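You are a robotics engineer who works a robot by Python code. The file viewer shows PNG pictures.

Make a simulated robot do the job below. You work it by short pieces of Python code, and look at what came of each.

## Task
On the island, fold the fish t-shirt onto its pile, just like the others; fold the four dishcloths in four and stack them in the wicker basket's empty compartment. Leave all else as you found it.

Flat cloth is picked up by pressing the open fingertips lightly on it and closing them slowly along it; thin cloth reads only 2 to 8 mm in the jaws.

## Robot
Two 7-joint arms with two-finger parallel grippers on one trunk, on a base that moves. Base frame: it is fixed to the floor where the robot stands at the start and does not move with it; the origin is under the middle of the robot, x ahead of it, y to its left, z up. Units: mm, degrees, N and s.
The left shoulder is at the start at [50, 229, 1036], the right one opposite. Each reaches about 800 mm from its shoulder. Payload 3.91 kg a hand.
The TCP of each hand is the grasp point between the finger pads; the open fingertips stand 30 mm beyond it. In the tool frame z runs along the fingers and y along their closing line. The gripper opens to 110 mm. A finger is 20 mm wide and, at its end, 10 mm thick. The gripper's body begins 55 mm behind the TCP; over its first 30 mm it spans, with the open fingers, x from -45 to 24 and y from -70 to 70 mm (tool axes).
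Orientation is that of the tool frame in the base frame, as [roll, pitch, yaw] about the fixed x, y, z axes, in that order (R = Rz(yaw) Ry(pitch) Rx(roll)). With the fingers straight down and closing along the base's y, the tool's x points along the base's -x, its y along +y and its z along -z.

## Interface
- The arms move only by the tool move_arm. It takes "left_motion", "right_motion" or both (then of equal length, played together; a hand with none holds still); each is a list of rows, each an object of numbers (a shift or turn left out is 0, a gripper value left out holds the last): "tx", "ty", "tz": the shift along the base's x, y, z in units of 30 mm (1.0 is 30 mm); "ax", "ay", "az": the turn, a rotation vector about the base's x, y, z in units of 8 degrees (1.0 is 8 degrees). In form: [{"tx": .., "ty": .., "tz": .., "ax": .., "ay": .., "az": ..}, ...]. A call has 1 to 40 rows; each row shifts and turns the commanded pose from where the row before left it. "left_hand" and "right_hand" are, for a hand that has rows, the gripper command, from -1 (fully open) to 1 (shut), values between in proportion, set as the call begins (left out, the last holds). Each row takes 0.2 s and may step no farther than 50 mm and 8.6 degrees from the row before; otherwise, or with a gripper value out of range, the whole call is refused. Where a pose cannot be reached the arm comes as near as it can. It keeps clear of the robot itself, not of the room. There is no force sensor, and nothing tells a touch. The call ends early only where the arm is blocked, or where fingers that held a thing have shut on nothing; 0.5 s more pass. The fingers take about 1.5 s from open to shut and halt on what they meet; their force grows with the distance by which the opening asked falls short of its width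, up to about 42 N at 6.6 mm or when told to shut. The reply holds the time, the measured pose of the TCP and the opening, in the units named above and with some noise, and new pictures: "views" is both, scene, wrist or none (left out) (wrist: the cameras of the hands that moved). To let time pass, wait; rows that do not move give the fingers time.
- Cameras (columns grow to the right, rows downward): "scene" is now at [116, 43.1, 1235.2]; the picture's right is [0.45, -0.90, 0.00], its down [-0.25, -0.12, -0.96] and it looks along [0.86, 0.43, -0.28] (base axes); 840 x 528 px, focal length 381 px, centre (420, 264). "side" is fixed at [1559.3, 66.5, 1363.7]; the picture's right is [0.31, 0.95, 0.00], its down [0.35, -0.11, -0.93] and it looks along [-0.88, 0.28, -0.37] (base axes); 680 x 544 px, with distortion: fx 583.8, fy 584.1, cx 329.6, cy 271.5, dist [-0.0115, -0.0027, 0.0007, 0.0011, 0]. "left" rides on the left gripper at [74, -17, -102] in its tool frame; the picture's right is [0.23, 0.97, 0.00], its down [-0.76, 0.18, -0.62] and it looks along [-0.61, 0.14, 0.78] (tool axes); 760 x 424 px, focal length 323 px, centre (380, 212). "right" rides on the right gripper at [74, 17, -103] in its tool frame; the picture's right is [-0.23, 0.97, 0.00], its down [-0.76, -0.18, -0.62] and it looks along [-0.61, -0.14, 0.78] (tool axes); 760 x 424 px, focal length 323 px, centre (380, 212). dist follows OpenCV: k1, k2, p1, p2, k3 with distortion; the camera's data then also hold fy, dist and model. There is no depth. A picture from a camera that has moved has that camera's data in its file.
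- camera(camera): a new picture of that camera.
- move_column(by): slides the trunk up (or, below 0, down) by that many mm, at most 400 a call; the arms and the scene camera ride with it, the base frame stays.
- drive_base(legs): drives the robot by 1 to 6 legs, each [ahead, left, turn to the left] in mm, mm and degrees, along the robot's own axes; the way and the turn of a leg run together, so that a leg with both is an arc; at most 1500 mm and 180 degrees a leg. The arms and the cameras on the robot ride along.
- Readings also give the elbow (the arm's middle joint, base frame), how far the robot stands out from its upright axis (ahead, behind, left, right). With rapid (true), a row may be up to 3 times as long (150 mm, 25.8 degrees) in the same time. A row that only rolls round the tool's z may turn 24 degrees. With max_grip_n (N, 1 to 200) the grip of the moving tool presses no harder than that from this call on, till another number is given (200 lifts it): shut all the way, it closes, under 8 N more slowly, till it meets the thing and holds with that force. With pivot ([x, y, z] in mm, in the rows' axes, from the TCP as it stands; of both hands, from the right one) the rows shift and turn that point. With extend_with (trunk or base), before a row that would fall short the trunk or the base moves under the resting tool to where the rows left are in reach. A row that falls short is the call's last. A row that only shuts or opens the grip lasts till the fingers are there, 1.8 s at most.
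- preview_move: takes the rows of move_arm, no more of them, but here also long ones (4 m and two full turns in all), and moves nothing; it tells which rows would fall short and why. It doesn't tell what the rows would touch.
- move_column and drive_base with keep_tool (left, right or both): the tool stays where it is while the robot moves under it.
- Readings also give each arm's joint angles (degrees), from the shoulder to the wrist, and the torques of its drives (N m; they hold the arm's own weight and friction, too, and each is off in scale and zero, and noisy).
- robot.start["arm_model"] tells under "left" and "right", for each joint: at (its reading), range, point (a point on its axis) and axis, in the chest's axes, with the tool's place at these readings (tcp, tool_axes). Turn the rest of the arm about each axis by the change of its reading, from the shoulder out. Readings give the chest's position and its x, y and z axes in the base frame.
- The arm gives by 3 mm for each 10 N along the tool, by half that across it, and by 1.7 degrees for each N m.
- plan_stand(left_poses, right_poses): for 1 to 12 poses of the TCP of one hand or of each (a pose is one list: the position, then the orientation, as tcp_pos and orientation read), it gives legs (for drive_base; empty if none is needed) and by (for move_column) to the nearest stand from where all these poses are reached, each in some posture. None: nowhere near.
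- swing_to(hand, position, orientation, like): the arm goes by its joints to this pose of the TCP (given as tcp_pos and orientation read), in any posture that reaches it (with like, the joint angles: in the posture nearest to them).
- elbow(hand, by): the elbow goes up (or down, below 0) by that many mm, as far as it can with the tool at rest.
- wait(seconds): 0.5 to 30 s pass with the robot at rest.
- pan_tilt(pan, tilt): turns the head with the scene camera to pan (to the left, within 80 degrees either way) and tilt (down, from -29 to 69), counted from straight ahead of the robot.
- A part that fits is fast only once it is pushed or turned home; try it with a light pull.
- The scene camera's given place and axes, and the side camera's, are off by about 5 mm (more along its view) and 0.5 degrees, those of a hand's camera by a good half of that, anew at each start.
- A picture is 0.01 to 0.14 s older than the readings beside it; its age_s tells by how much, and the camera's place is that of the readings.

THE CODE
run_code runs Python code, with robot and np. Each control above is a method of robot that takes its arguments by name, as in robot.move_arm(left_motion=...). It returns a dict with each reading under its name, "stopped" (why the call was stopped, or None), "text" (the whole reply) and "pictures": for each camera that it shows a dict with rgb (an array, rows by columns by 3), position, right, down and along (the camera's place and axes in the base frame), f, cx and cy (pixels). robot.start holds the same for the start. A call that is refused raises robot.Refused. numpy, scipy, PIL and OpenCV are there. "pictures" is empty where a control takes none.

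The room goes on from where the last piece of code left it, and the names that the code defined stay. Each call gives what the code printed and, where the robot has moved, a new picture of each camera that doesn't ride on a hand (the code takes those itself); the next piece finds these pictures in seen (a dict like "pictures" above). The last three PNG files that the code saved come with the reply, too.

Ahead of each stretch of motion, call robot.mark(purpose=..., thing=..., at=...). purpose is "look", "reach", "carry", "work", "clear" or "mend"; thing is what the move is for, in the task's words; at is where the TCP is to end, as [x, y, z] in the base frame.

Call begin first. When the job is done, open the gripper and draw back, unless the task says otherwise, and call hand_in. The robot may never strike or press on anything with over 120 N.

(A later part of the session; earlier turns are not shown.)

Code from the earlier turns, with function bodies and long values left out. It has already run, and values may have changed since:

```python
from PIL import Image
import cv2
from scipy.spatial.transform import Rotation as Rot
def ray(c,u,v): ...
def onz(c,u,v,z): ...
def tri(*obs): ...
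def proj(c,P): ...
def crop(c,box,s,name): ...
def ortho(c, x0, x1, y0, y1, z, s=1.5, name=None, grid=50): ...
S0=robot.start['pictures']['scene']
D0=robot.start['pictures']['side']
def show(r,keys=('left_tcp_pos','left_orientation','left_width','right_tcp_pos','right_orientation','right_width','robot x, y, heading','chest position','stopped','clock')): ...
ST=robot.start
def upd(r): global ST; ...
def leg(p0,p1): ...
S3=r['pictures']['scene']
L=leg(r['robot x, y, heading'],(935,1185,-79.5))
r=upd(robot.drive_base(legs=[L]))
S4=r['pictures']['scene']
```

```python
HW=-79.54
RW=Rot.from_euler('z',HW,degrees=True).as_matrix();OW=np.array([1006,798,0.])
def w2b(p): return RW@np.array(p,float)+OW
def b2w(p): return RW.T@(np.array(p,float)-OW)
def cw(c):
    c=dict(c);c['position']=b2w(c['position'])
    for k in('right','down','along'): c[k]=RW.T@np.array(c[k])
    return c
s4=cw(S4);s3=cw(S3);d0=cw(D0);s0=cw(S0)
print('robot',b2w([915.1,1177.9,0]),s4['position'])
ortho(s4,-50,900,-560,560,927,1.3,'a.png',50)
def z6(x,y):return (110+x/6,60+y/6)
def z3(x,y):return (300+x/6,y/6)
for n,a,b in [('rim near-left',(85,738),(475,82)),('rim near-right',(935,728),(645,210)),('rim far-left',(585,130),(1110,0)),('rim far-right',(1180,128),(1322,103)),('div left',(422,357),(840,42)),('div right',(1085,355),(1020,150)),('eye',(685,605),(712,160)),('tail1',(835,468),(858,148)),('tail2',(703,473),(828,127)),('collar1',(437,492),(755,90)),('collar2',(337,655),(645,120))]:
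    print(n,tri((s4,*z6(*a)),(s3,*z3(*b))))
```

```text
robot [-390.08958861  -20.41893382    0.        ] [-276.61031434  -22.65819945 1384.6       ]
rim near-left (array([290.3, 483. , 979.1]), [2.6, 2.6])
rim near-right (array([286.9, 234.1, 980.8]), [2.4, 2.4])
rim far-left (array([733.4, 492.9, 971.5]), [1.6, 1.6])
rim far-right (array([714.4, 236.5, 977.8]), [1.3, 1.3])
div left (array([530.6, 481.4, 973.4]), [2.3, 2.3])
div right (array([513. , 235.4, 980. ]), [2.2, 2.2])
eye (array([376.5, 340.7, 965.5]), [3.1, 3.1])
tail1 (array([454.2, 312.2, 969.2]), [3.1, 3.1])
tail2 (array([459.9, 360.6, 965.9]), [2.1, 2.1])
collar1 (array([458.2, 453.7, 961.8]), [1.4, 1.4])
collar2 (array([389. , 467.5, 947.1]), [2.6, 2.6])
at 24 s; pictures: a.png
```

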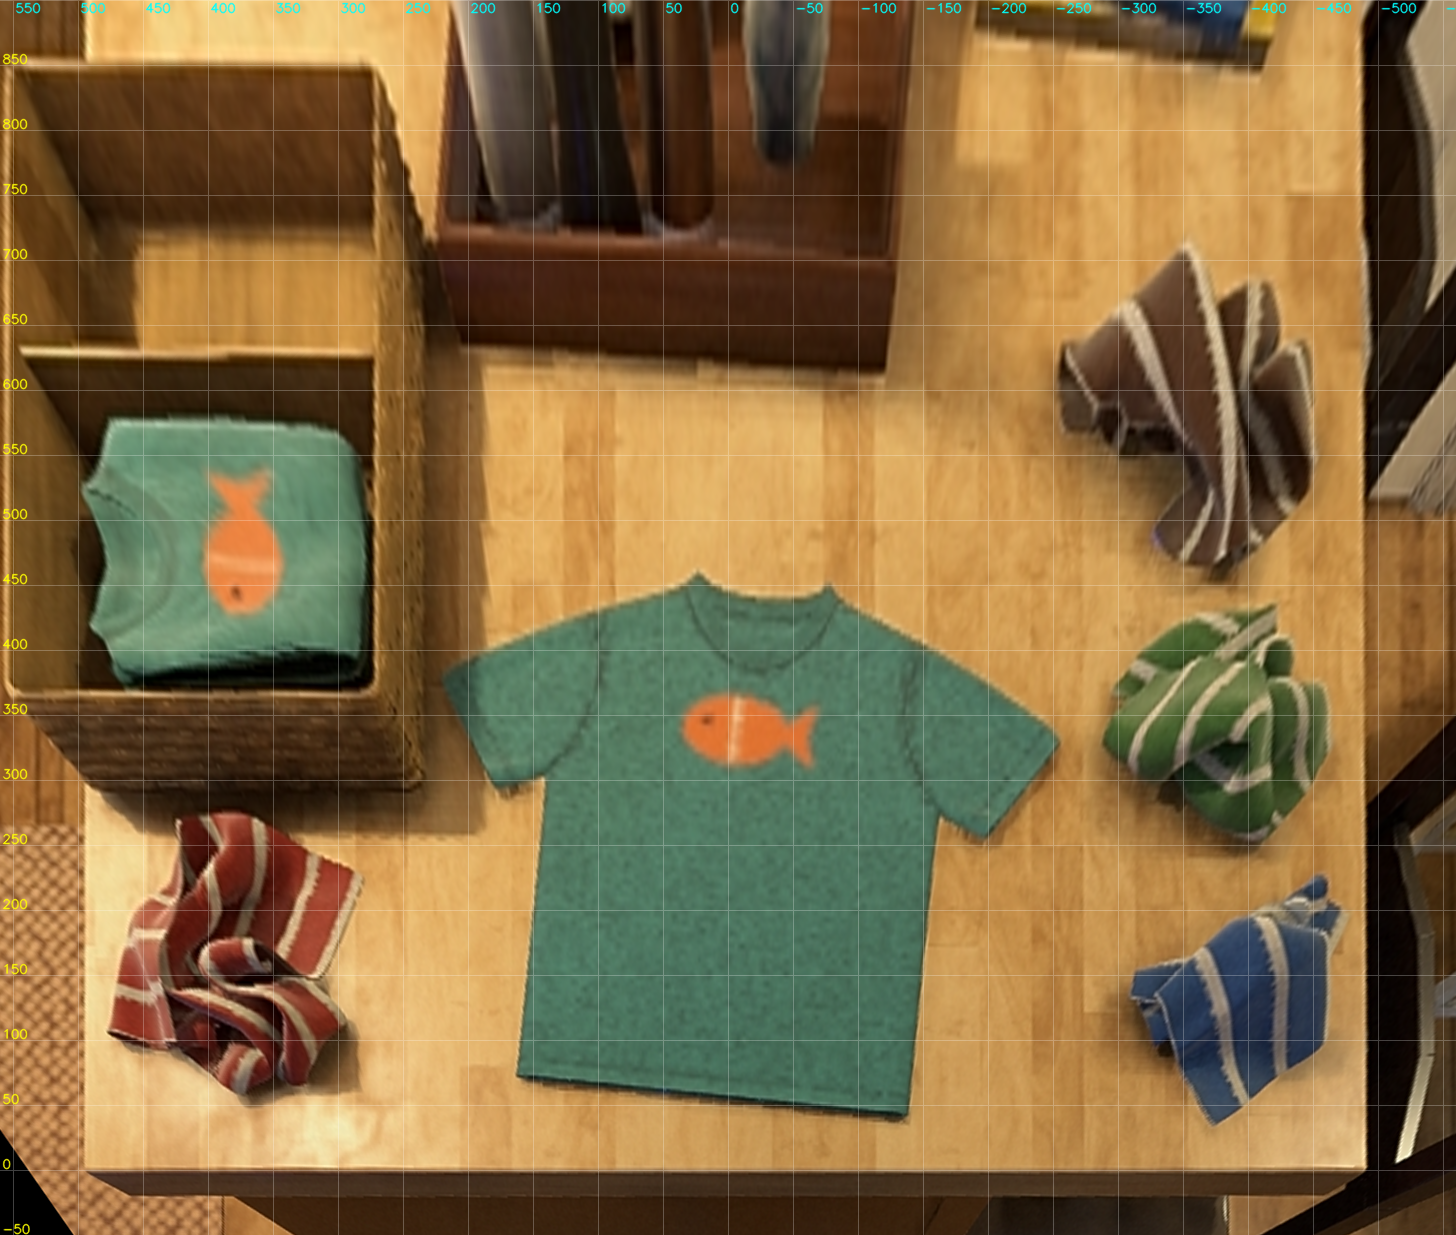

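```python
def Rt(yaw=0,tilt=0,tdir=0):
    """tool orientation in W. yaw 0: closing along W y, camera on the robot side. tilt: fingers lean toward direction tdir (deg)"""
    R0=np.array([[-1,0,0],[0,1,0],[0,0,-1.]])
    R=Rot.from_euler('z',yaw,degrees=True).as_matrix()@R0
    ax=np.array([np.sin(np.radians(tdir)),-np.cos(np.radians(tdir)),0])
    return Rot.from_rotvec(ax*np.radians(tilt)).as_matrix()@R
def pose_b(p,R): return list(map(float,w2b(p)))+list(map(float,Rot.from_matrix(RW@R).as_euler('xyz',degrees=True)))
print(Rt(0,30,0)[:,2])
for X in (250,300,350,400,450,500,600):
  for t in (0,40):
    try:
        q=robot.plan_stand(left_poses=[pose_b((X,100,960),Rt(0,t))],right_poses=[pose_b((X,-100,960),Rt(0,t))])
        print(X,t,q['text'].replace('\n',' | '))
    except robot.Refused as e: print(X,t,'ref',e)
```

```text
[ 0.5        0.        -0.8660254]
250 0 legs: [[75.0, 0.0, 0.0]] | by: -100.0
250 40 legs: [[75.0, 0.0, 0.0]] | by: 0.0
300 0 legs: None | by: None
300 40 legs: [[75.0, 0.0, 0.0]] | by: 0.0
350 0 legs: None | by: None
350 40 legs: [[75.0, 0.0, 0.0]] | by: -100.0
400 0 legs: None | by: None
400 40 legs: [[75.0, 0.0, 0.0]] | by: -100.0
450 0 legs: None | by: None
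450 40 legs: None | by: None
500 0 legs: None | by: None
500 40 legs: None | by: None
600 0 legs: None | by: None
600 40 legs: None | by: None
at 24 s; pictures: scene, side
```

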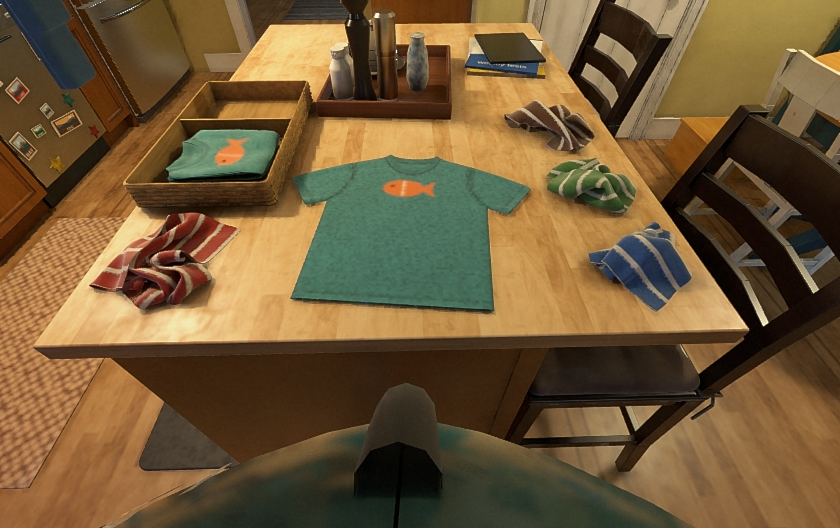

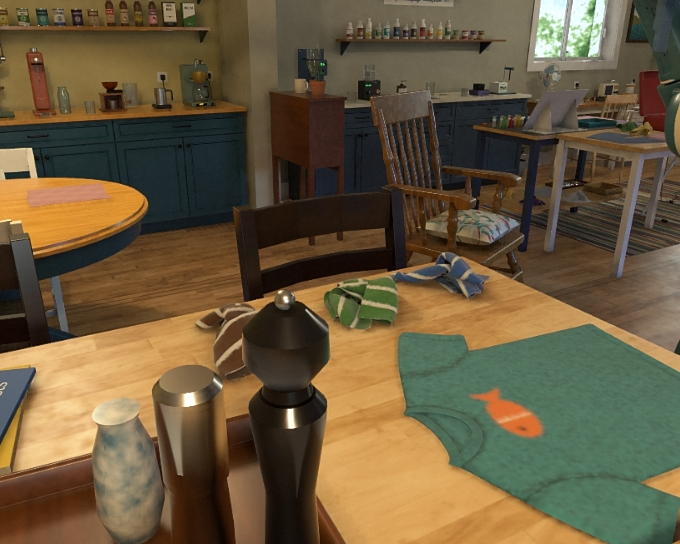

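```python
def avg(cam,n=6):
    ps=[robot.camera(camera=cam)['pictures'][cam] for _ in range(n)]
    c=dict(ps[0]);c['rgb']=np.mean([p['rgb'].astype(float) for p in ps],0).round().astype('u1')
    return cw(c)
s4=avg('scene')
a=ortho(s4,280,560,220,500,964,3,None,20);b=ortho(s3,280,560,220,500,964,3,None,20)
Image.fromarray(np.hstack([a,b])).save('a.png')
d0=avg('side')
a=ortho(s4,20,480,-280,240,928,1.7,None,50);b=ortho(d0,20,480,-280,240,928,1.7,None,50)
Image.fromarray(np.hstack([a,b])).save('b.png')
for uv in [(140,468),(165,405),(230,468),(30,488),(100,362),(45,217)]: print(onz(s4,*uv,0).round())
print(d0['position'])
```

```text
[ 89. 891.   0.]
[299. 897.   0.]
[ 81. 594.   0.]
[  40. 1215.    0.]
[ 480. 1227.    0.]
[1371. 1995.    0.]
[ 819.79493792  411.30207848 1363.7       ]
at 24 s; pictures: a.png, b.png
```

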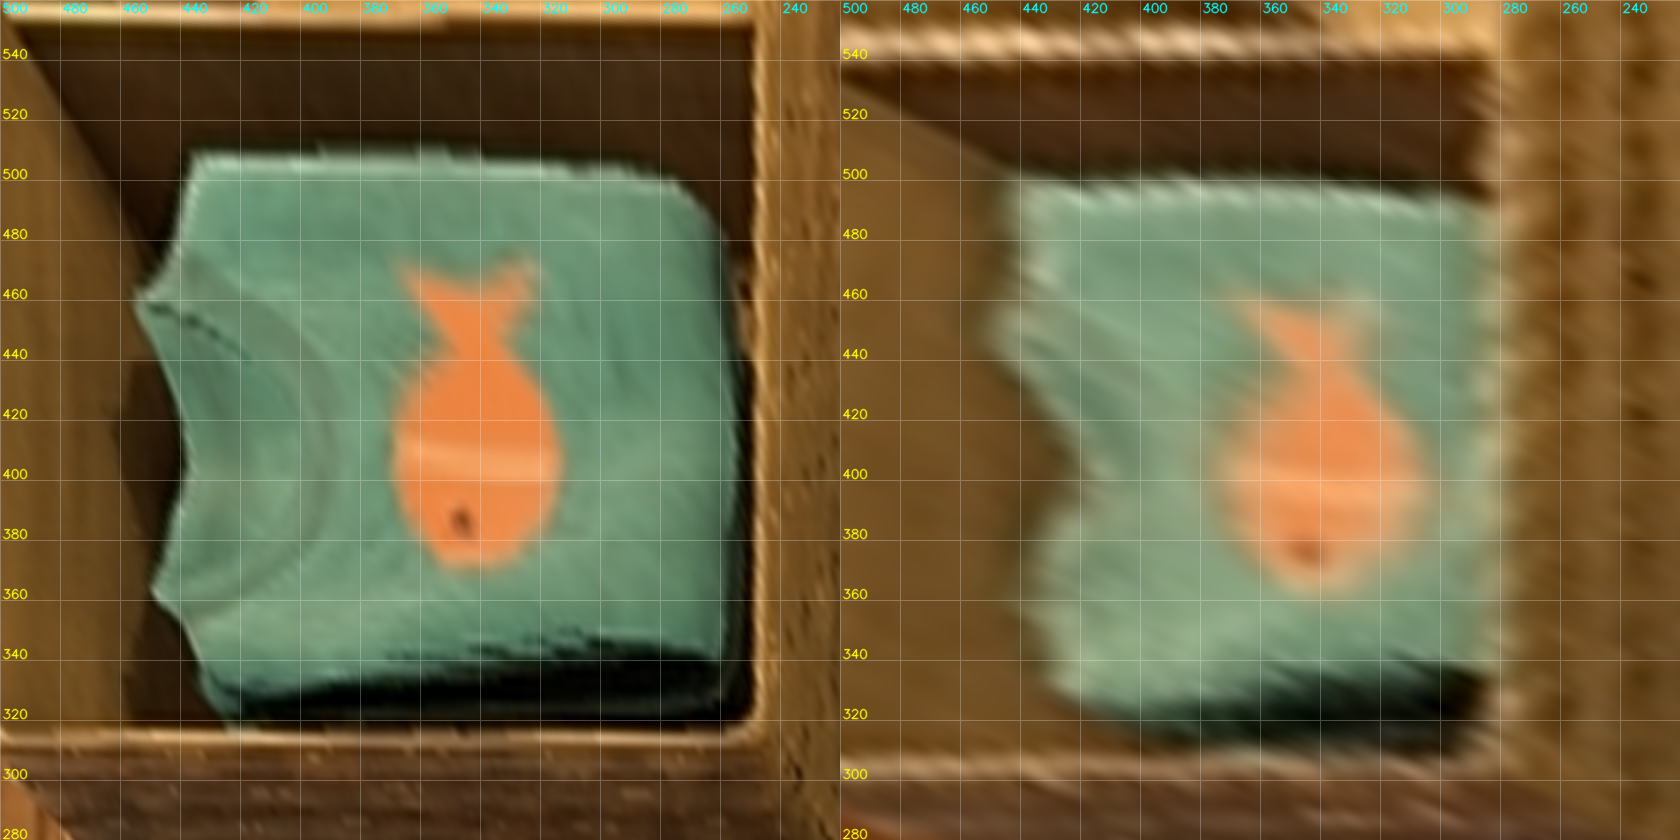

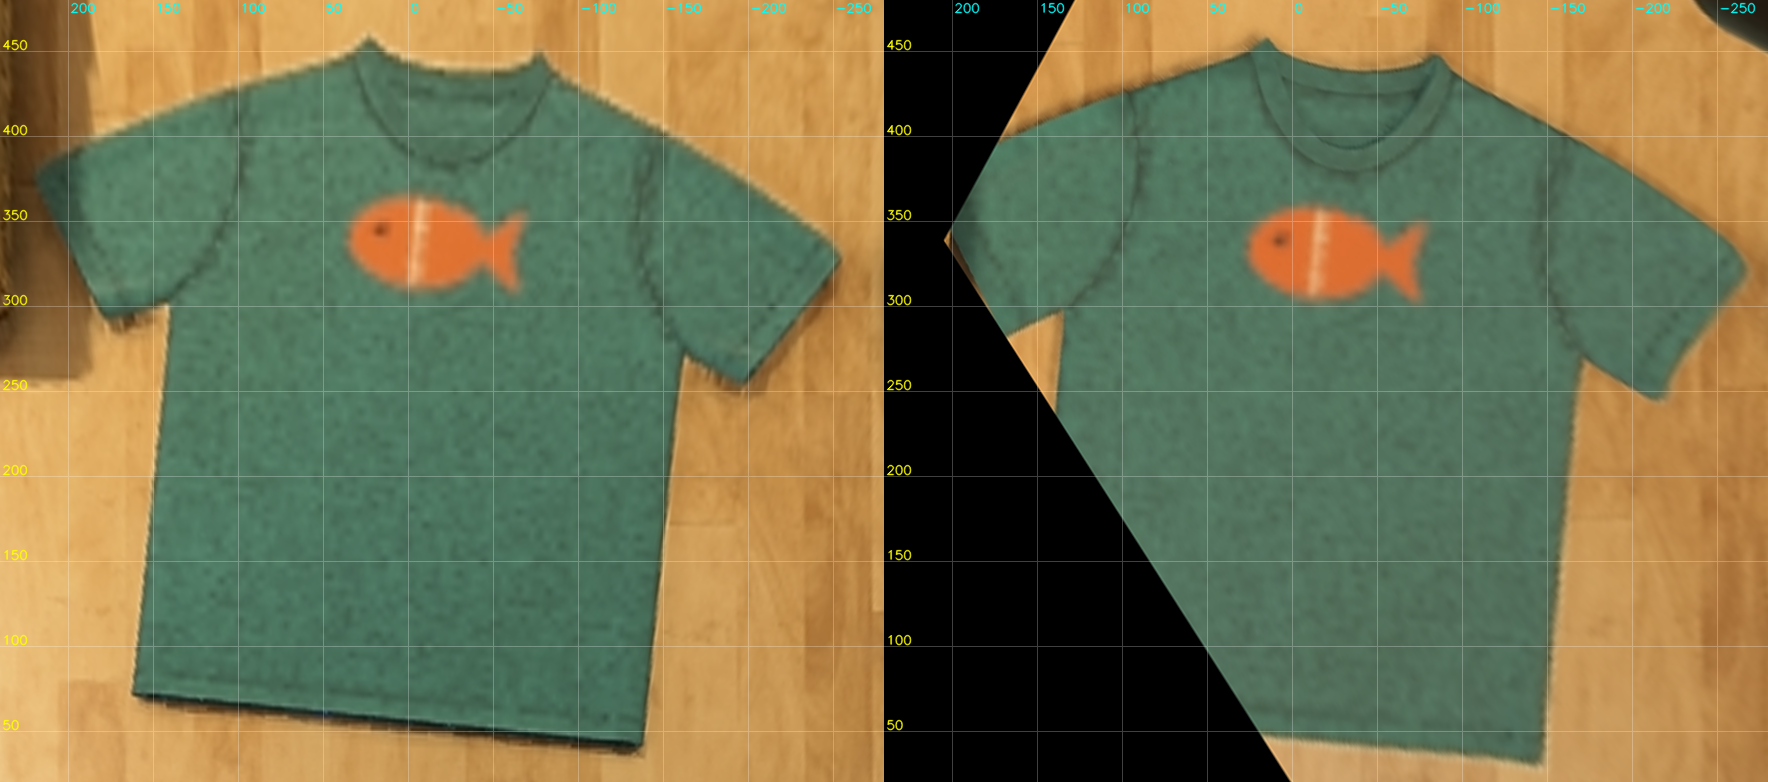

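```python
def stand(lp,rp):
    kw={}
    if lp: kw['left_poses']=[pose_b(*a) for a in lp]
    if rp: kw['right_poses']=[pose_b(*a) for a in rp]
    q=robot.plan_stand(**kw)
    if q.get('legs') is None: return None
    x,y,h=ST['robot x, y, heading']
    for a,l,t in q['legs']:
        th=np.radians(t);k=1 if abs(th)<1e-6 else np.sin(th/2)/(th/2);hh=np.radians(h)+th/2
        x+=k*(a*np.cos(hh)-l*np.sin(hh));y+=k*(a*np.sin(hh)+l*np.cos(hh));h+=t
    return b2w([x,y,0]).round()[:2],round(h-HW),q['legs'],q['by']
print(stand([((617,360,970),Rt(-90))],None))
print(stand([((617,360,970),Rt(0,45))],None))
print(stand([((480,440,1000),Rt(-90))],[((350,440,1000),Rt(-90))]))
print(stand([((480,270,1000),Rt(-90))],[((350,270,1000),Rt(-90))]))
print(stand([((300,400,1000),Rt(-90))],[((100,400,1000),Rt(-90))]))
print(stand([((400,100,960),Rt(0))],None))
print(stand([((450,100,960),Rt(0))],None))
print(stand([((500,100,960),Rt(0))],None))
print(stand(None,[((470,-370,960),Rt(0))]))
crop(s4,(0,330,330,528),4,'a.png')
```

```text
(array([ 81., 793.]), -91, [[450.0, 825.0, 0.0], [0.0, 0.0, -90.0]], 0.0)
(array([-307.,  278.]), -61, [[75.0, 300.0, 0.0], [0.0, 0.0, -60.0]], -100.0)
(array([ 81., 793.]), -61, [[450.0, 825.0, 0.0], [0.0, 0.0, -60.0]], 0.0)
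(array([456., 783.]), -91, [[825.0, 825.0, 0.0], [0.0, 0.0, -90.0]], 0.0)
(array([-306.,  353.]), -16, [[75.0, 375.0, 0.0], [0.0, 0.0, -15.0]], 0.0)
(array([-315.,  -22.]), -61, [[75.0, 0.0, 0.0], [0.0, 0.0, -60.0]], -100.0)
(array([-313.,   53.]), -61, [[75.0, 75.0, 0.0], [0.0, 0.0, -60.0]], -100.0)
(array([-309.,  203.]), -91, [[75.0, 225.0, 0.0], [0.0, 0.0, -90.0]], -100.0)
(array([-321., -247.]), 59, [[75.0, -225.0, 0.0], [0.0, 0.0, 60.0]], -100.0)
at 24 s; pictures: scene, side, a.png
```

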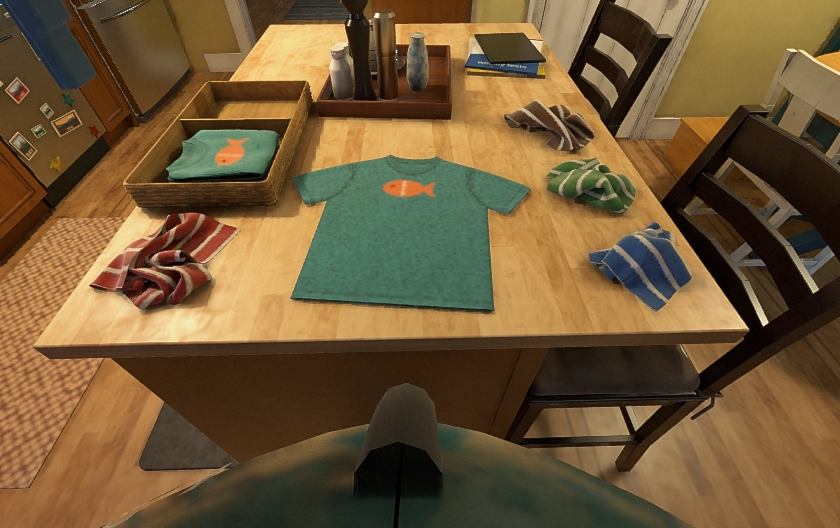

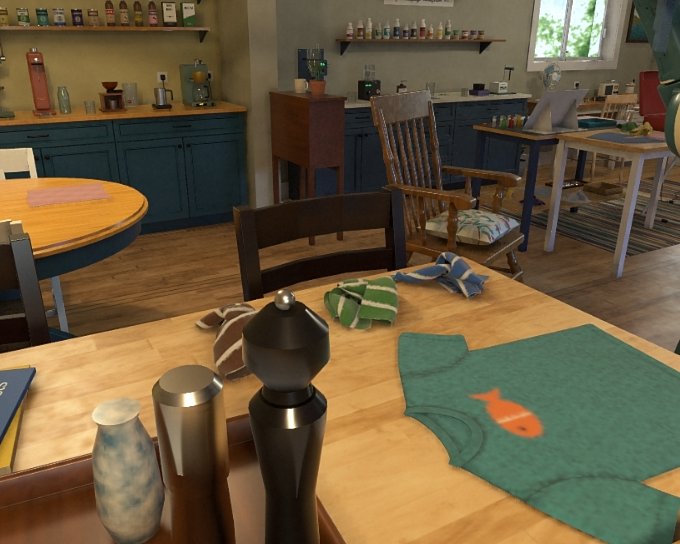

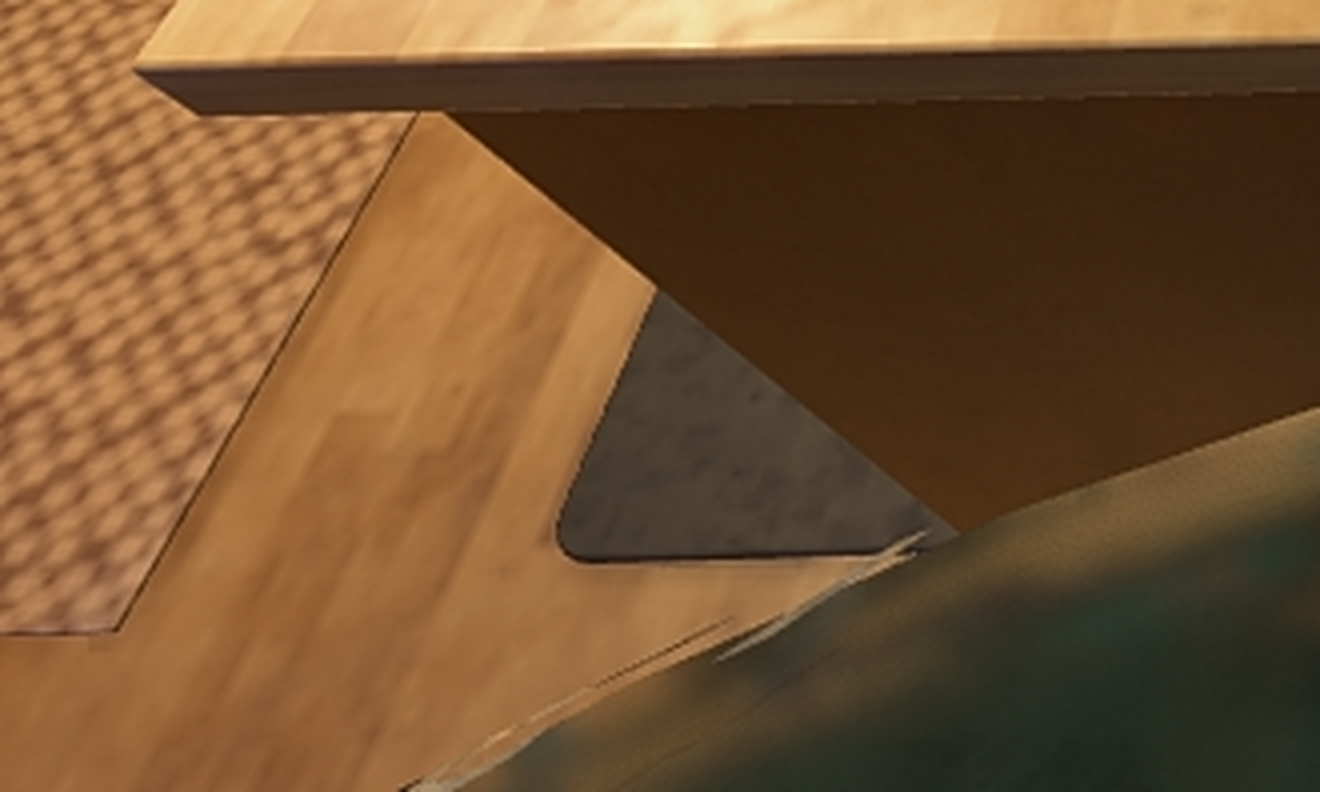

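```python
from scipy.optimize import least_squares
from scipy.spatial.transform import Slerp
AM=robot.start['arm_model']
def fk(h,q,pts=False):
    m=AM[h];R=np.eye(3);t=np.zeros(3);P=[]
    for i in range(7):
        a=np.array(m['axis'][i]);a=a/np.linalg.norm(a);p=np.array(m['point'][i]);P.append(R@p+t)
        Ri=cv2.Rodrigues(a*np.radians(q[i]-m['at'][i]))[0]
        t=t+R@(p-Ri@p);R=R@Ri
    o=(R@np.array(m['tcp'])+t,R@np.array(m['tool_axes']).T)
    return o+(P,) if pts else o
def chest(stand):  # stand=(X,Y,heading,z) in W
    return np.array([stand[0],stand[1],stand[3]],float),Rot.from_euler('z',stand[2],degrees=True).as_matrix()
def ik(h,p,R,stand,q0,w=0.02):
    c,C=chest(stand);pl=C.T@(np.array(p)-c);Rl=C.T@R
    rg=np.array(AM[h]['range']);q0=np.clip(q0,rg[:,0]+3,rg[:,1]-3)
    def f(q):
        a,B=fk(h,q);return np.r_[a-pl,200*cv2.Rodrigues(B@Rl.T)[0].ravel(),w*(q-q0)]
    s=least_squares(f,q0,bounds=(rg[:,0]+2,rg[:,1]-2),max_nfev=60)
    a,B,P=fk(h,s.x,True)
    return s.x.round(),round(float(np.linalg.norm(s.fun[:6])),1),(C@P[3]+c).round()
def wristd(h,p,R,stand):
    c,C=chest(stand);s=c+C@np.array([50,229 if h=='left' else -229,0]);return round(float(np.linalg.norm(np.array(p)-190*R[:,2]-s)))
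def cur(h):
    return b2w(ST[h+'_tcp_pos']),RW.T@Rot.from_euler('xyz',ST[h+'_orientation'],degrees=True).as_matrix()
def mystand():
    c=b2w(ST['chest position']);return (round(c[0],1),round(c[1],1),round(ST['robot x, y, heading'][2]-HW,1),round(c[2],1))
print(mystand(),fk('left',[0,0,0,0,0,0,0],True),fk('right',[0]*7))
st=(-305,-100,0,1236)
for h,p,R in [('left',(63,-82,960),Rt(-5.6,0)),('left',(63,-82,960),Rt(-5.6,25)),('right',(390,-115,958),Rt(-5.6,30,-5.6)),('left',(100,100,960),Rt(0)),('right',(100,-300,960),Rt(0))]:
    print(h,p,wristd(h,p,R,st))
    for q0 in ([70,45,-60,80,-30,80,-60],[70,45,-60,80,150,-80,120],[70,45,60,80,30,80,60],ST[h+'_joint angles']):
        print('  ',ik(h,p,R,st,np.array(q0,float)))
```

```text
(np.float64(-387.1), np.float64(-19.7), -1.5, np.float64(1236.2)) (array([  50.05687567,  229.0920688 , -800.02430496]), array([[-1.00001116e+00, -1.23367198e-04, -8.68016097e-05],
       [-1.24776094e-04,  1.00001495e+00,  9.15395093e-05],
       [ 9.99507527e-05,  9.39012075e-05, -1.00000404e+00]]), [array([ 50. , 164.6,   0. ]), array([ 50., 229.,   0.]), array([ 49.95141865, 229.01803945, -92.99014633]), array([  69.94088011,  228.93565788, -310.00651586]), array([  49.99166982,  228.99611645, -406.02263614]), array([  50.02879945,  229.07919832, -610.02362074]), array([  50.00147098,  229.00138663, -665.02401345])]) (array([  50.08440456, -228.93370367, -800.00286979]), array([[-1.00004562e+00,  9.94810877e-05,  1.53470952e-05],
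       [ 9.17844230e-05,  1.00002172e+00, -2.03337730e-05],
       [-2.31490778e-05,  3.41664503e-05, -1.00002522e+00]]))
left (63, -82, 960) 391
   (array([  82.,   20.,  -98.,  108., -100.,   83.,  -96.]), 0.0, array([  40.,  215., 1192.]))
   (array([ 82.,  20., -98., 108.,  80., -83.,  84.]), 0.0, array([  40.,  215., 1192.]))
   (array([ 80., -21., 145.,  14.,  47., 101., 170.]), 196.4, array([  31.,   29., 1168.]))
   (array([-64., 145.,  51., 127.,  93., -43.,  78.]), 101.7, array([ -13.,  294., 1340.]))
left (63, -82, 960) 334
   (array([  84.,   18., -106.,  121., -128.,   86.,  -76.]), 0.0, array([  44.,  204., 1200.]))
   (array([  84.,   18., -106.,  121.,   52.,  -86.,  104.]), 0.0, array([  44.,  204., 1200.]))
   (array([110., -21., 145., 127., 114.,  86.,  58.]), 229.6, array([  26.,   29., 1322.]))
   (array([-64., 145.,  49., 135.,  58., -46., 103.]), 102.7, array([ -13.,  295., 1339.]))
right (390, -115, 958) 605
   (array([  84.,  -11., -114.,   24.,  -95.,   53., -130.]), 0.1, array([  43., -253., 1194.]))
   (array([  84.,  -11., -114.,   24.,   85.,  -53.,   50.]), 0.1, array([  43., -253., 1194.]))
   (array([ 88., -21., 145.,  25.,  55.,  39., 170.]), 70.4, array([  38., -229., 1211.]))
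   (array([  88.,  -15., -142.,   24.,  -65.,   47., -131.]), 0.0, array([  42., -239., 1212.]))
left (100, 100, 960) 366
   (array([  75.,   51.,  -88.,  114., -103.,   85., -117.]), 0.0, array([ -52.,  358., 1182.]))
   (array([ 75.,  51., -88., 114.,  77., -85.,  63.]), 0.0, array([ -52.,  358., 1182.]))
   (array([116., -21., 145., 104.,  73.,  59., 116.]), 81.2, array([  16.,   29., 1351.]))
   (array([-62., 145.,  37., 114., 100., -49.,  64.]), 0.0, array([ -17.,  297., 1344.]))
right (100, -300, 960) 366
   (array([  75.,   51.,  -88.,  114., -103.,   85., -117.]), 0.0, array([ -52., -558., 1182.]))
   (array([ 75.,  51., -88., 114.,  77., -85.,  63.]), 0.0, array([ -52., -558., 1182.]))
   (array([116., -21., 145., 104.,  73.,  59., 116.]), 81.0, array([  15., -229., 1351.]))
   (array([ 116.,   37., -141.,  114.,  -82.,   51., -115.]), 0.0, array([ -19., -505., 1335.]))
at 24 s; pictures: none, as the robot has not moved
```

```python
def drive(*targets,**kw):
    p=ST['robot x, y, heading'];legs=[]
    for X,Y,H in targets:
        b=w2b((X,Y,0));q=(b[0],b[1],H+HW);legs.append(leg(p,q));p=q
    r=upd(robot.drive_base(legs=legs,**kw));print('stand',mystand(),r['stopped'],r.get('cut short'));return r
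def mark(purpose,thing,p): robot.mark(purpose=purpose,thing=thing,at=[float(v) for v in w2b(p).round()])
mark('reach','fish t-shirt',(400,-115,960))
r=drive((-310,-120,25))
r=upd(robot.pan_tilt(pan=-17,tilt=55))
s5=avg('scene');ortho(s5,-20,500,-330,300,929,1.8,'a.png',50)
print(r['text'])
```

```text
stand (np.float64(-307.9), np.float64(-119.6), 25.0, np.float64(1236.1)) None None
clock: 27.0
left_tcp_pos: [1228.8, 958.1, 1321.8]
left_orientation: [-179.8, 0.0, 125.2]
left_width: 110.0
left_joint angles: [-9.6, 134.0, 42.9, 107.6, 140.4, -97.8, 42.1]
left_joint torques: [5.89, 4.88, 3.95, -3.79, 0.04, -0.03, 0.02]
left_elbow: [1252.2, 1253.0, 1456.0]
right_tcp_pos: [967.8, 757.6, 1382.0]
right_orientation: [-179.9, -0.4, 125.9]
right_width: 110.0
right_joint angles: [155.0, 20.7, -112.6, 86.9, -31.1, 100.6, -121.3]
right_joint torques: [8.23, 0.93, 3.1, -5.09, -0.1, -0.01, -0.02]
right_elbow: [676.7, 743.9, 1501.9]
trunk travel left (down, up): [-456.0, 47.0]
robot x, y, heading: [832.6, 1073.4, -54.5]
stands out: [390.0, 300.0, 520.0, 390.0]
chest position: [832.6, 1079.1, 1236.1]
chest axes: [[0.5804, -0.8143, 0.0], [0.8143, 0.5804, 0.0], [0.0, 0.0, 1.0]]
head pan, tilt: [-16.9, 55.0]
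at 27 s; pictures: scene, side, a.png
```

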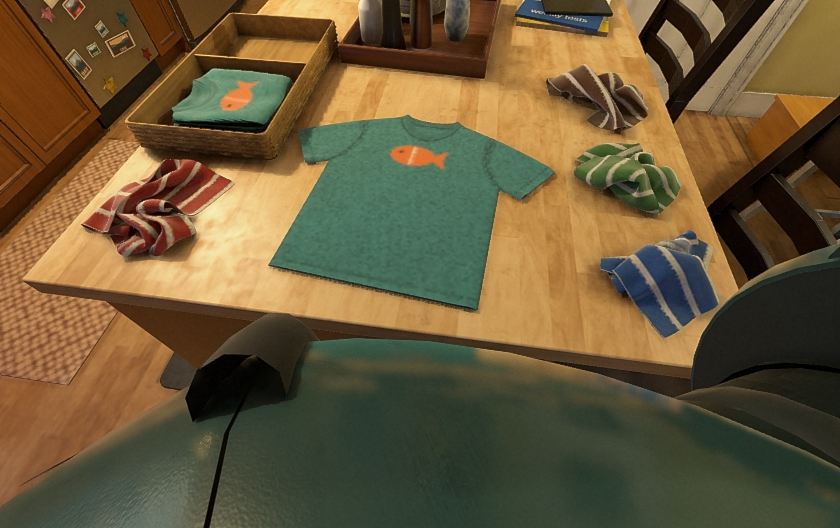

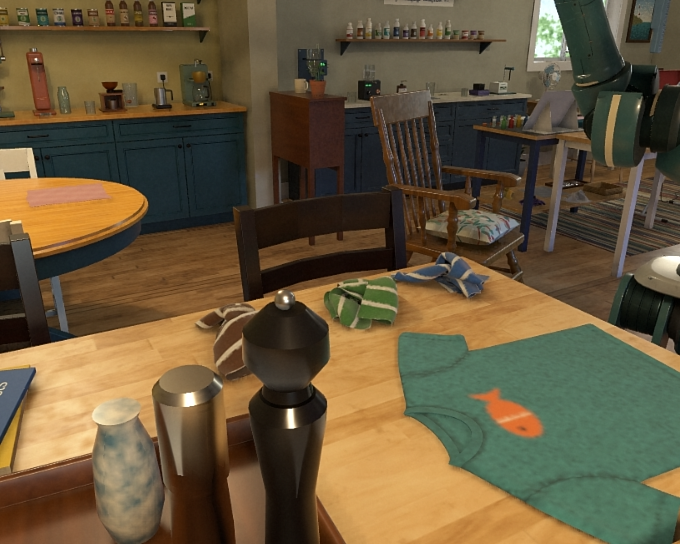

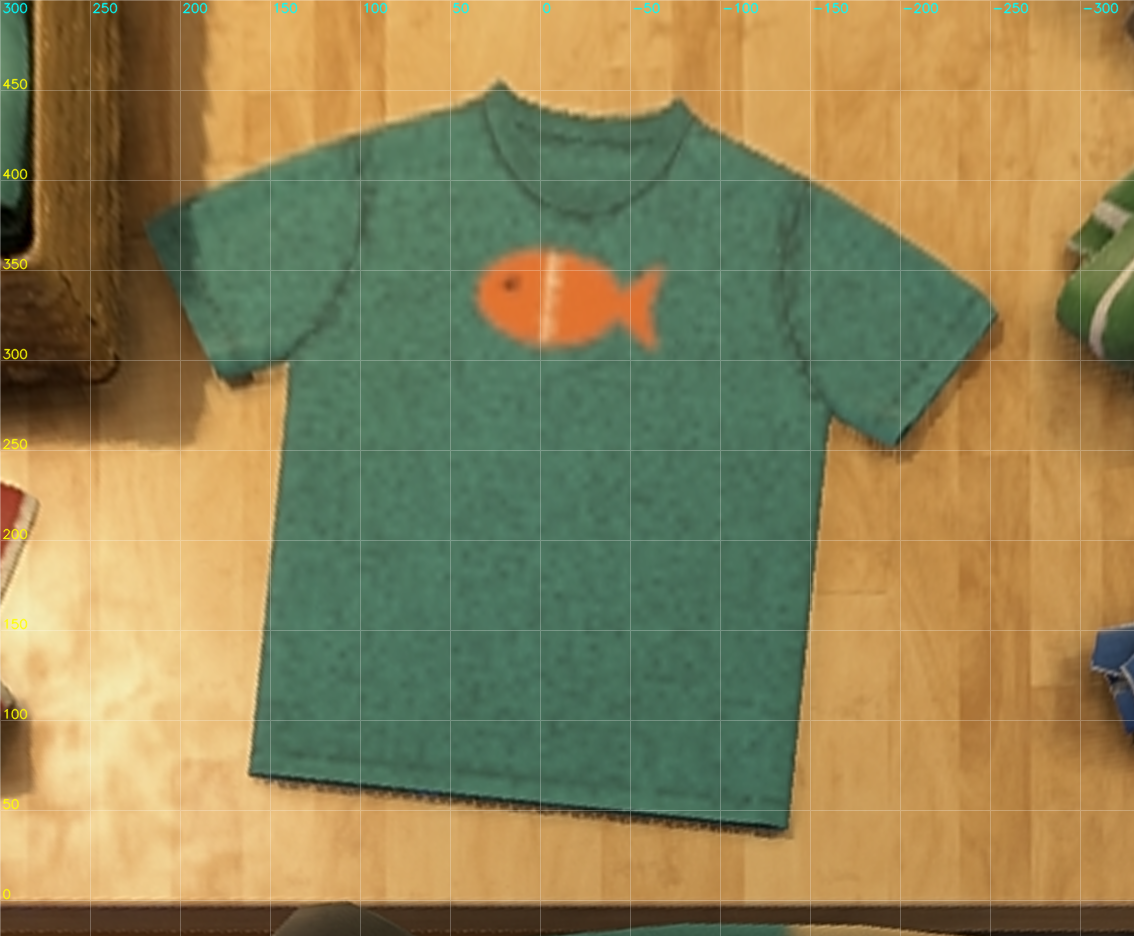

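```python
ZT=926.0
def G(x,y,h,R):
    """TCP pose with the lowest fingertip edge h above the island at (x,y)"""
    tip=np.array([x,y,ZT+h+10*abs(R[2,0])]);return (tip-30*R[:,2],R)
st=mystand()
RR=Rt(-5.6,22,-5.6);RL=Rt(-5.6,0)
pathR=[G(399,-115,90,RR),G(399,-115,0,RR),G(370,-180,200,Rt(0,25)),G(335,-250,330,Rt(0,25)),G(335,-100,160,Rt(0,25)),G(335,60,10,Rt(0,28)),G(262,-230,0,Rt(0,10)),G(262,-110,110,Rt(0,10)),G(262,10,15,Rt(0,10))]
pathL=[G(62,-81,90,RL),G(62,-81,0,RL),G(30,-170,200,Rt(0,15,-90)),G(-4,-250,330,Rt(0,20,-90)),G(-4,-100,160,Rt(0,10,-90)),G(-4,60,10,Rt(0)),G(12,-165,0,Rt(0)),G(12,-110,50,Rt(0)),G(12,-60,15,Rt(0))]
for h,path in(('right',pathR),('left',pathL)):
  for q in ([90,25,-110,80,-110,75,-100],[90,25,-110,80,70,-75,80]):
    print(h);q=np.array(q,float)
    for p,R in path:
        o=ik(h,p,R,st,q);q=o[0];print('  ',p.round(),wristd(h,p,R,st),o)
```

```text
right
   [ 388. -114. 1048.] 522 (array([  96.,   36., -103.,   70., -102.,   73., -112.]), 0.0, array([ 141., -348., 1260.]))
   [ 388. -114.  958.] 532 (array([  87.,   34., -106.,   66., -107.,   64., -110.]), 0.0, array([ 143., -337., 1219.]))
   [ 357. -180. 1157.] 470 (array([ 108.,   51.,  -99.,   87., -101.,   83., -119.]), 0.0, array([ 112., -430., 1297.]))
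   [ 322. -250. 1287.] 468 (array([ 122.,   58.,  -93.,   87.,  -94.,  100., -129.]), 0.0, array([  81., -469., 1331.]))
   [ 322. -100. 1117.] 460 (array([ 103.,   42.,  -98.,   90., -105.,   83., -106.]), 0.0, array([ 132., -380., 1286.]))
   [321.  60. 967.] 550 (array([  86.,   11., -103.,   59., -115.,   70.,  -98.]), 0.0, array([ 129., -213., 1208.]))
   [ 257. -230.  957.] 407 (array([  88.,   64., -105.,  104., -104.,   71., -111.]), 0.0, array([  88., -485., 1227.]))
   [ 257. -110. 1067.] 436 (array([  99.,   45.,  -98.,   96.,  -94.,   85., -104.]), 0.0, array([ 130., -395., 1268.]))
   [257.  10. 972.] 507 (array([  88.,   23., -101.,   75.,  -99.,   76., -100.]), 0.0, array([ 143., -273., 1220.]))
right
   [ 388. -114. 1048.] 522 (array([  96.,   36., -103.,   70.,   78.,  -73.,   68.]), 0.0, array([ 141., -348., 1260.]))
   [ 388. -114.  958.] 532 (array([  87.,   34., -106.,   66.,   73.,  -64.,   70.]), 0.0, array([ 143., -337., 1218.]))
   [ 357. -180. 1157.] 470 (array([108.,  51., -99.,  87.,  79., -83.,  61.]), 0.0, array([ 112., -430., 1297.]))
   [ 322. -250. 1287.] 468 (array([ 122.,   58.,  -93.,   87.,   86., -100.,   51.]), 0.0, array([  81., -469., 1331.]))
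   [ 322. -100. 1117.] 460 (array([103.,  42., -98.,  90.,  75., -83.,  74.]), 0.0, array([ 132., -380., 1286.]))
   [321.  60. 967.] 550 (array([  86.,   11., -103.,   59.,   65.,  -70.,   82.]), 0.0, array([ 129., -213., 1208.]))
   [ 257. -230.  957.] 407 (array([  88.,   64., -105.,  104.,   76.,  -71.,   69.]), 0.0, array([  88., -485., 1227.]))
   [ 257. -110. 1067.] 436 (array([ 99.,  45., -98.,  96.,  86., -85.,  76.]), 0.0, array([ 130., -395., 1268.]))
   [257.  10. 972.] 507 (array([  88.,   23., -101.,   75.,   81.,  -76.,   80.]), 0.0, array([ 143., -273., 1220.]))
left
   [  62.  -81. 1046.] 462 (array([  93.,   -6.,  -93.,   89.,  -87.,   87., -116.]), 0.0, array([ -61.,  193., 1251.]))
   [ 62. -81. 956.] 471 (array([  85.,   -7., -101.,   87.,  -95.,   79., -116.]), 0.0, array([ -60.,  187., 1204.]))
   [  30. -162. 1155.] 460 (array([  98.,  -10.,  -78.,   90.,  -79.,   86., -103.]), 0.0, array([ -58.,  169., 1282.]))
   [  -4. -240. 1284.] 508 (array([ 115.,  -21.,  -67.,   75.,  -66.,   88., -100.]), 0.0, array([ -76.,  100., 1363.]))
   [  -4.  -95. 1116.] 400 (array([ 100.,    2.,  -86.,  106.,  -77.,   82., -101.]), 0.0, array([ -78.,  229., 1292.]))
   [ -4.  60. 966.] 368 (array([  91.,   21., -106.,  114.,  -96.,   75., -112.]), 0.0, array([-132.,  321., 1233.]))
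   [  12. -165.  956.] 470 (array([  85.,  -19., -103.,   87.,  -94.,   78.,  -98.]), 0.0, array([ -50.,  123., 1207.]))
   [  12. -110. 1006.] 433 (array([  91.,   -8.,  -98.,   97.,  -90.,   82., -100.]), 0.0, array([ -57.,  179., 1239.]))
   [ 12. -60. 971.] 415 (array([  88.,    0., -102.,  102.,  -94.,   78., -102.]), 0.0, array([ -70.,  222., 1223.]))
left
   [  62.  -81. 1046.] 462 (array([ 93.,  -6., -93.,  89.,  93., -87.,  64.]), 0.0, array([ -61.,  193., 1251.]))
   [ 62. -81. 956.] 471 (array([  85.,   -7., -101.,   87.,   85.,  -79.,   64.]), 0.0, array([ -60.,  187., 1204.]))
   [  30. -162. 1155.] 460 (array([ 98., -10., -78.,  90., 101., -86.,  77.]), 0.0, array([ -58.,  169., 1282.]))
   [  -4. -240. 1284.] 508 (array([115., -21., -67.,  75., 114., -88.,  80.]), 0.0, array([ -76.,  100., 1363.]))
   [  -4.  -95. 1116.] 400 (array([100.,   2., -86., 106., 103., -82.,  79.]), 0.0, array([ -78.,  229., 1292.]))
   [ -4.  60. 966.] 368 (array([  91.,   21., -106.,  114.,   84.,  -75.,   68.]), 0.0, array([-132.,  321., 1233.]))
   [  12. -165.  956.] 470 (array([  85.,  -19., -103.,   87.,   86.,  -78.,   82.]), 0.0, array([ -50.,  123., 1207.]))
   [  12. -110. 1006.] 433 (array([ 91.,  -8., -98.,  97.,  90., -82.,  80.]), 0.0, array([ -57.,  179., 1240.]))
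   [ 12. -60. 971.] 415 (array([  88.,    0., -102.,  102.,   86.,  -78.,   78.]), 0.0, array([ -70.,  222., 1223.]))
at 27 s; pictures: none, as the robot has not moved
```

```python
from scipy.interpolate import PchipInterpolator
def dense(poses,n=None,v=35,w=7.0,ease=True,smooth=True):
    """smooth path through poses [(p,R)...], first is the start; returns list without the start"""
    P=np.array([p for p,_ in poses],float);Rs=Rot.from_matrix([R for _,R in poses])
    d=[max(np.linalg.norm(P[i+1]-P[i])/v,np.degrees((Rs[i+1]*Rs[i].inv()).magnitude())/w,1e-3) for i in range(len(P)-1)]
    s=np.r_[0,np.cumsum(d)]
    if n is None: n=max(1,int(np.ceil(s[-1]+(1.2 if ease else 0))))
    wt=np.ones(n)
    if ease and n>2: wt[0]=.5;wt[-1]=.4
    t=np.clip(np.cumsum(wt)/wt.sum()*s[-1],0,s[-1])
    pp=PchipInterpolator(s,P)(t) if smooth and len(P)>2 else np.stack([np.interp(t,s,P[:,k]) for k in range(3)],1)
    rr=Slerp(s,Rs)(t).as_matrix()
    return list(zip(pp,rr))
CMD={}
def cmd(h): return CMD.get(h) or cur(h)
def torows(start,poses):
    p0,R0=start;rows=[]
    for p,R in poses:
        d=RW@(np.array(p)-p0)/30;a=RW@Rot.from_matrix(R@R0.T).as_rotvec(degrees=True)/8
        rows.append(dict(zip(('tx','ty','tz','ax','ay','az'),map(float,np.r_[d,a]))));p0,R0=np.array(p),R
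    return rows
def gw(w): return float(np.clip(1-2*w/110,-1,1))
def both(Lw=None,Rw=None,**kw):
    """waypoint lists -> dense lists of equal length"""
    n=kw.pop('n',None)
    if n is None: n=max([len(dense([cur(h)]+w,**kw)) for h,w in(('left',Lw),('right',Rw)) if w])
    return [dense([cur(h)]+w,n=n,**kw) if w else None for h,w in(('left',Lw),('right',Rw))]
def args(L,R):
    kw={};n=max(len(x) for x in(L,R) if x)
    for h,x in(('left',L),('right',R)):
        if x: kw[h+'_motion']=torows(cur(h),list(x)+[x[-1]]*(n-len(x)))
    return kw
def prev(L=None,R=None):
    try: print('PREVIEW',robot.preview_move(**args(L,R))['text'])
    except robot.Refused as e: print('refused',e)
def state():
    for h in('left','right'):
        p,R=cur(h);print(f" {h}: tcp {p.round(1)} tip {(p+30*R[:,2]).round(1)} z {R[:,2].round(2)} y {R[:,1].round(2)} w {ST[h+'_width']} q {np.round(ST[h+'_joint angles'])} tq {ST[h+'_joint torques']}")
def go(L=None,R=None,lw=None,rw=None,quiet=False,**kw):
    if lw is not None and not L: L=[cur('left')]
    if rw is not None and not R: R=[cur('right')]
    a=args(L,R)
    if lw is not None: a['left_hand']=gw(lw)
    if rw is not None: a['right_hand']=gw(rw)
    r=upd(robot.move_arm(**a,**kw))
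    extra={k:v for k,v in r.items() if k not in robot.start and k not in('pictures',)}
    if r['stopped'] or extra: print('!!',r['stopped'],extra)
    if not quiet:
        print('t',r['clock'],'stand',np.array(mystand()));state()
    return r
def swing(h,pose,like=None):
    b=pose_b(*pose);kw={} if like is None else dict(like=[float(v) for v in like])
    r=upd(robot.swing_to(hand=h,position=b[:3],orientation=b[3:],**kw));print(r['stopped'],r['clock']);state();return r
mark('reach','fish t-shirt',G(62,-81,0,RL)[0])
swing('left',G(62,-81,80,RL),[93,-6,-93,89,93,-87,64])
L_,R_=both(None,[G(399,-115,80,RR)]);prev(None,R_)
```

```text
Traceback (most recent call last):
  File "code16", line 56, in <module>
    swing('left',G(62,-81,80,RL),[93,-6,-93,89,93,-87,64])
    ~~~~~^^^^^^^^^^^^^^^^^^^^^^^^^^^^^^^^^^^^^^^^^^^^^^^^^
  File "code16", line 54, in swing
    r=upd(robot.swing_to(hand=h,position=b[:3],orientation=b[3:],**kw));print(r['stopped'],r['clock']);state();return r
          ~~~~~~~~~~~~~~^^^^^^^^^^^^^^^^^^^^^^^^^^^^^^^^^^^^^^^^^^^^^^
Refused: it found no way there; nothing moved
at 27 s; pictures: scene, side
```

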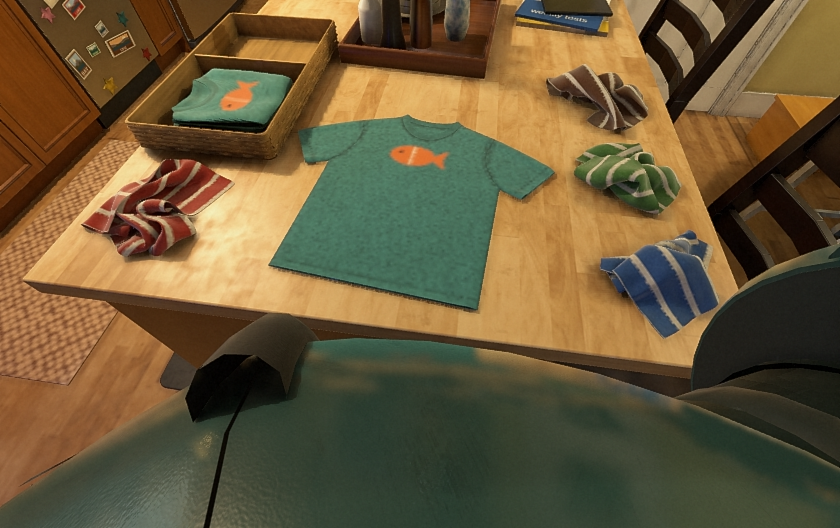

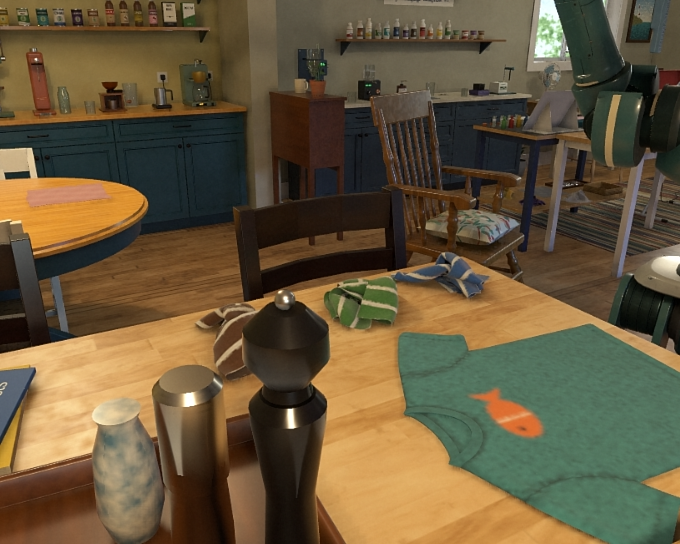

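```python
state()
L_,R_=both(None,[G(399,-115,80,RR)]);prev(None,R_)
L_,R_=both([G(62,-81,80,RL)],[G(399,-115,80,RR)]);prev(L_,R_)
def swingdev(h,q1):
    q0=np.array(ST[h+'_joint angles']);c,C=chest(mystand());P=np.array([C@fk(h,q0+(np.array(q1)-q0)*t)[0]+c for t in np.linspace(0,1,21)])
    d=P[-1]-P[0];t=np.clip((P-P[0])@d/(d@d),0,1);dev=np.linalg.norm(P-P[0]-t[:,None]*d,axis=1)
    return dev.max().round(),(min(P[0,2],P[-1,2])-P[:,2].min()).round(),P[::4].round().tolist()
print(swingdev('left',[93,-6,-93,89,93,-87,64]))
```

```text
left: tcp [-117.   248.2 1321.8] tip [-116.9  248.1 1291.8] z [ 0. -0. -1.] y [-0.42  0.91 -0.  ] w 110.0 q [-10. 134.  43. 108. 140. -98.  42.] tq [5.89, 4.88, 3.95, -3.79, 0.04, -0.03, 0.02]
 right: tcp [  32.8  -44.9 1382. ] tip [  32.6  -45.  1352. ] z [-0.01 -0.   -1.  ] y [-0.43  0.9  -0.  ] w 110.0 q [ 155.   21. -113.   87.  -31.  101. -121.] tq [8.23, 0.93, 3.1, -5.09, -0.1, -0.01, -0.02]
PREVIEW every row is in reach
PREVIEW left hand would fall short: row 8, 9, 10, 11, 12, 13, 14, 15, 16 (row 8: joint 1, 2 at its end (1 is at the shoulder); short by 27.0 mm and 2.0 degrees; another posture of the arm reaches the last pose; with extend_with the robot looks for a place from which the rows are in reach)
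(np.float64(214.0), np.float64(0.0), [[-117.0, 248.0, 1322.0], [-156.0, 374.0, 1269.0], [-103.0, 375.0, 1155.0], [14.0, 240.0, 1094.0], [71.0, 46.0, 1082.0], [62.0, -82.0, 1045.0]])
at 27 s; pictures: scene, side
```

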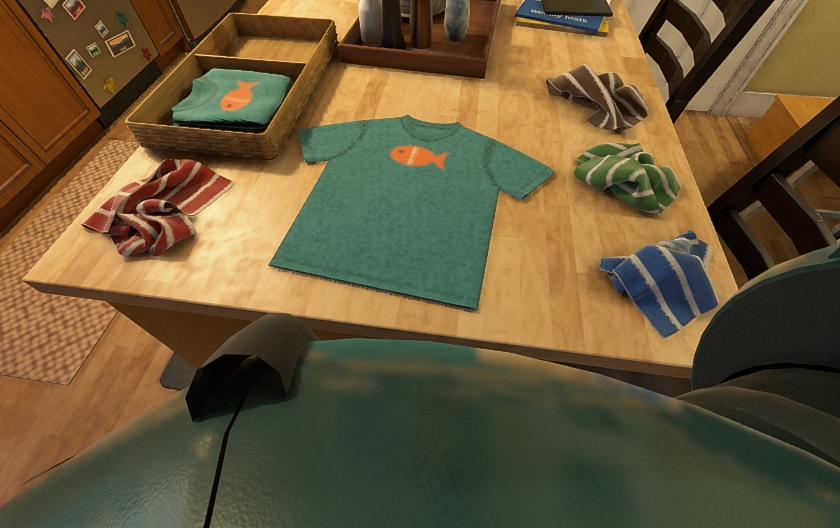

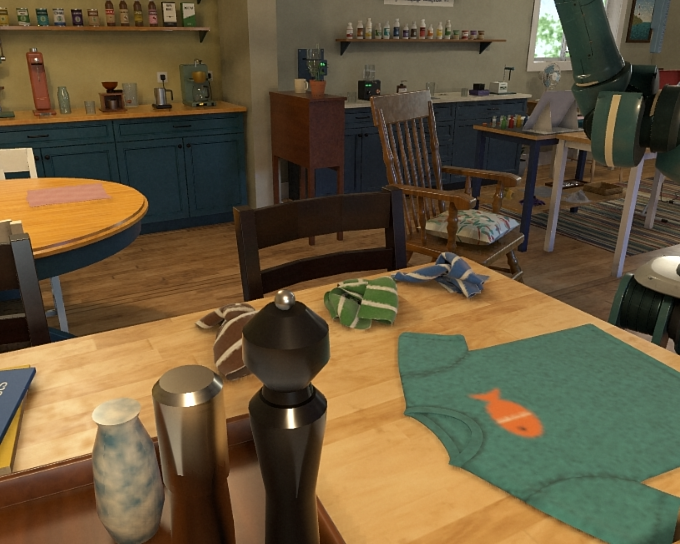

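```python
mark('reach','fish t-shirt',G(399,-115,0,RR)[0])
L_,R_=both(None,[G(399,-115,70,RR)]);go(None,R_,rw=42)
mark('reach','fish t-shirt',G(62,-81,0,RL)[0])
for P in [(62,-81,70),(55,-40,100),(40,0,120),(20,50,140),(0,100,150),(-20,150,170)]:
    pose=G(*P,RL);q=ik('left',*pose,mystand(),np.array([95,10,-95,95,90,-85,64.]))[0]
    dv=swingdev('left',q)[:2];print(P,q,dv)
    try: swing('left',pose,q);break
    except robot.Refused as e: print(e)
```

```text
!! None {"right joints allow a turn about the tool's z of": [280.0, -60.0]}
t 30.6 stand [-307.9 -119.5   25.  1236.3]
 left: tcp [-117.1  248.2 1321.8] tip [-117.   248.1 1291.8] z [ 0. -0. -1.] y [-0.42  0.91 -0.  ] w 110.0 q [-10. 134.  43. 108. 140. -98.  42.] tq [5.8, 5.09, 3.83, -3.86, 0.04, -0.04, 0.01]
 right: tcp [ 388.  -113.3 1026.6] tip [ 399.1 -114.5  998.8] z [ 0.37 -0.04 -0.93] y [ 0.1   0.99 -0.  ] w 41.6 q [ 105.   32. -124.   69.  -90.   62. -110.] tq [16.29, -0.35, 4.9, -2.72, -0.45, -0.25, -0.02]
(62, -81, 70) [ 92.  -6. -95.  89.  92. -85.  64.] (np.float64(218.0), np.float64(0.0))
it found no way there; nothing moved
(55, -40, 100) [ 95.   2. -93.  95.  94. -87.  63.] (np.float64(202.0), np.float64(0.0))
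it found no way there; nothing moved
(40, 0, 120) [ 97.  10. -91. 102.  96. -88.  61.] (np.float64(186.0), np.float64(0.0))
it found no way there; nothing moved
(20, 50, 140) [ 99.  20. -90. 109.  99. -90.  59.] (np.float64(172.0), np.float64(0.0))
it found no way there; nothing moved
(0, 100, 150) [100.  30. -89. 114. 100. -92.  54.] (np.float64(166.0), np.float64(0.0))
it found no way there; nothing moved
(-20, 150, 170) [102.  40. -88. 117. 103. -95.  48.] (np.float64(160.0), np.float64(0.0))
None 34.6
 left: tcp [ -19.8  150.  1126.3] tip [ -19.8  149.9 1096.3] z [-0. -0. -1.] y [ 0.1   0.99 -0.  ] w 110.0 q [ 99.  40. -85. 117. 101. -96.  48.] tq [10.76, 0.14, 5.93, -0.87, 0.04, -0.05, -0.01]
 right: tcp [ 388.1 -113.3 1027.3] tip [ 399.2 -114.5  999.5] z [ 0.37 -0.04 -0.93] y [ 0.1   0.99 -0.  ] w 41.6 q [ 105.   32. -125.   69.  -90.   61. -110.] tq [14.98, -1.1, 4.99, -2.78, -0.37, -0.19, -0.04]
at 35 s; pictures: scene, side
```

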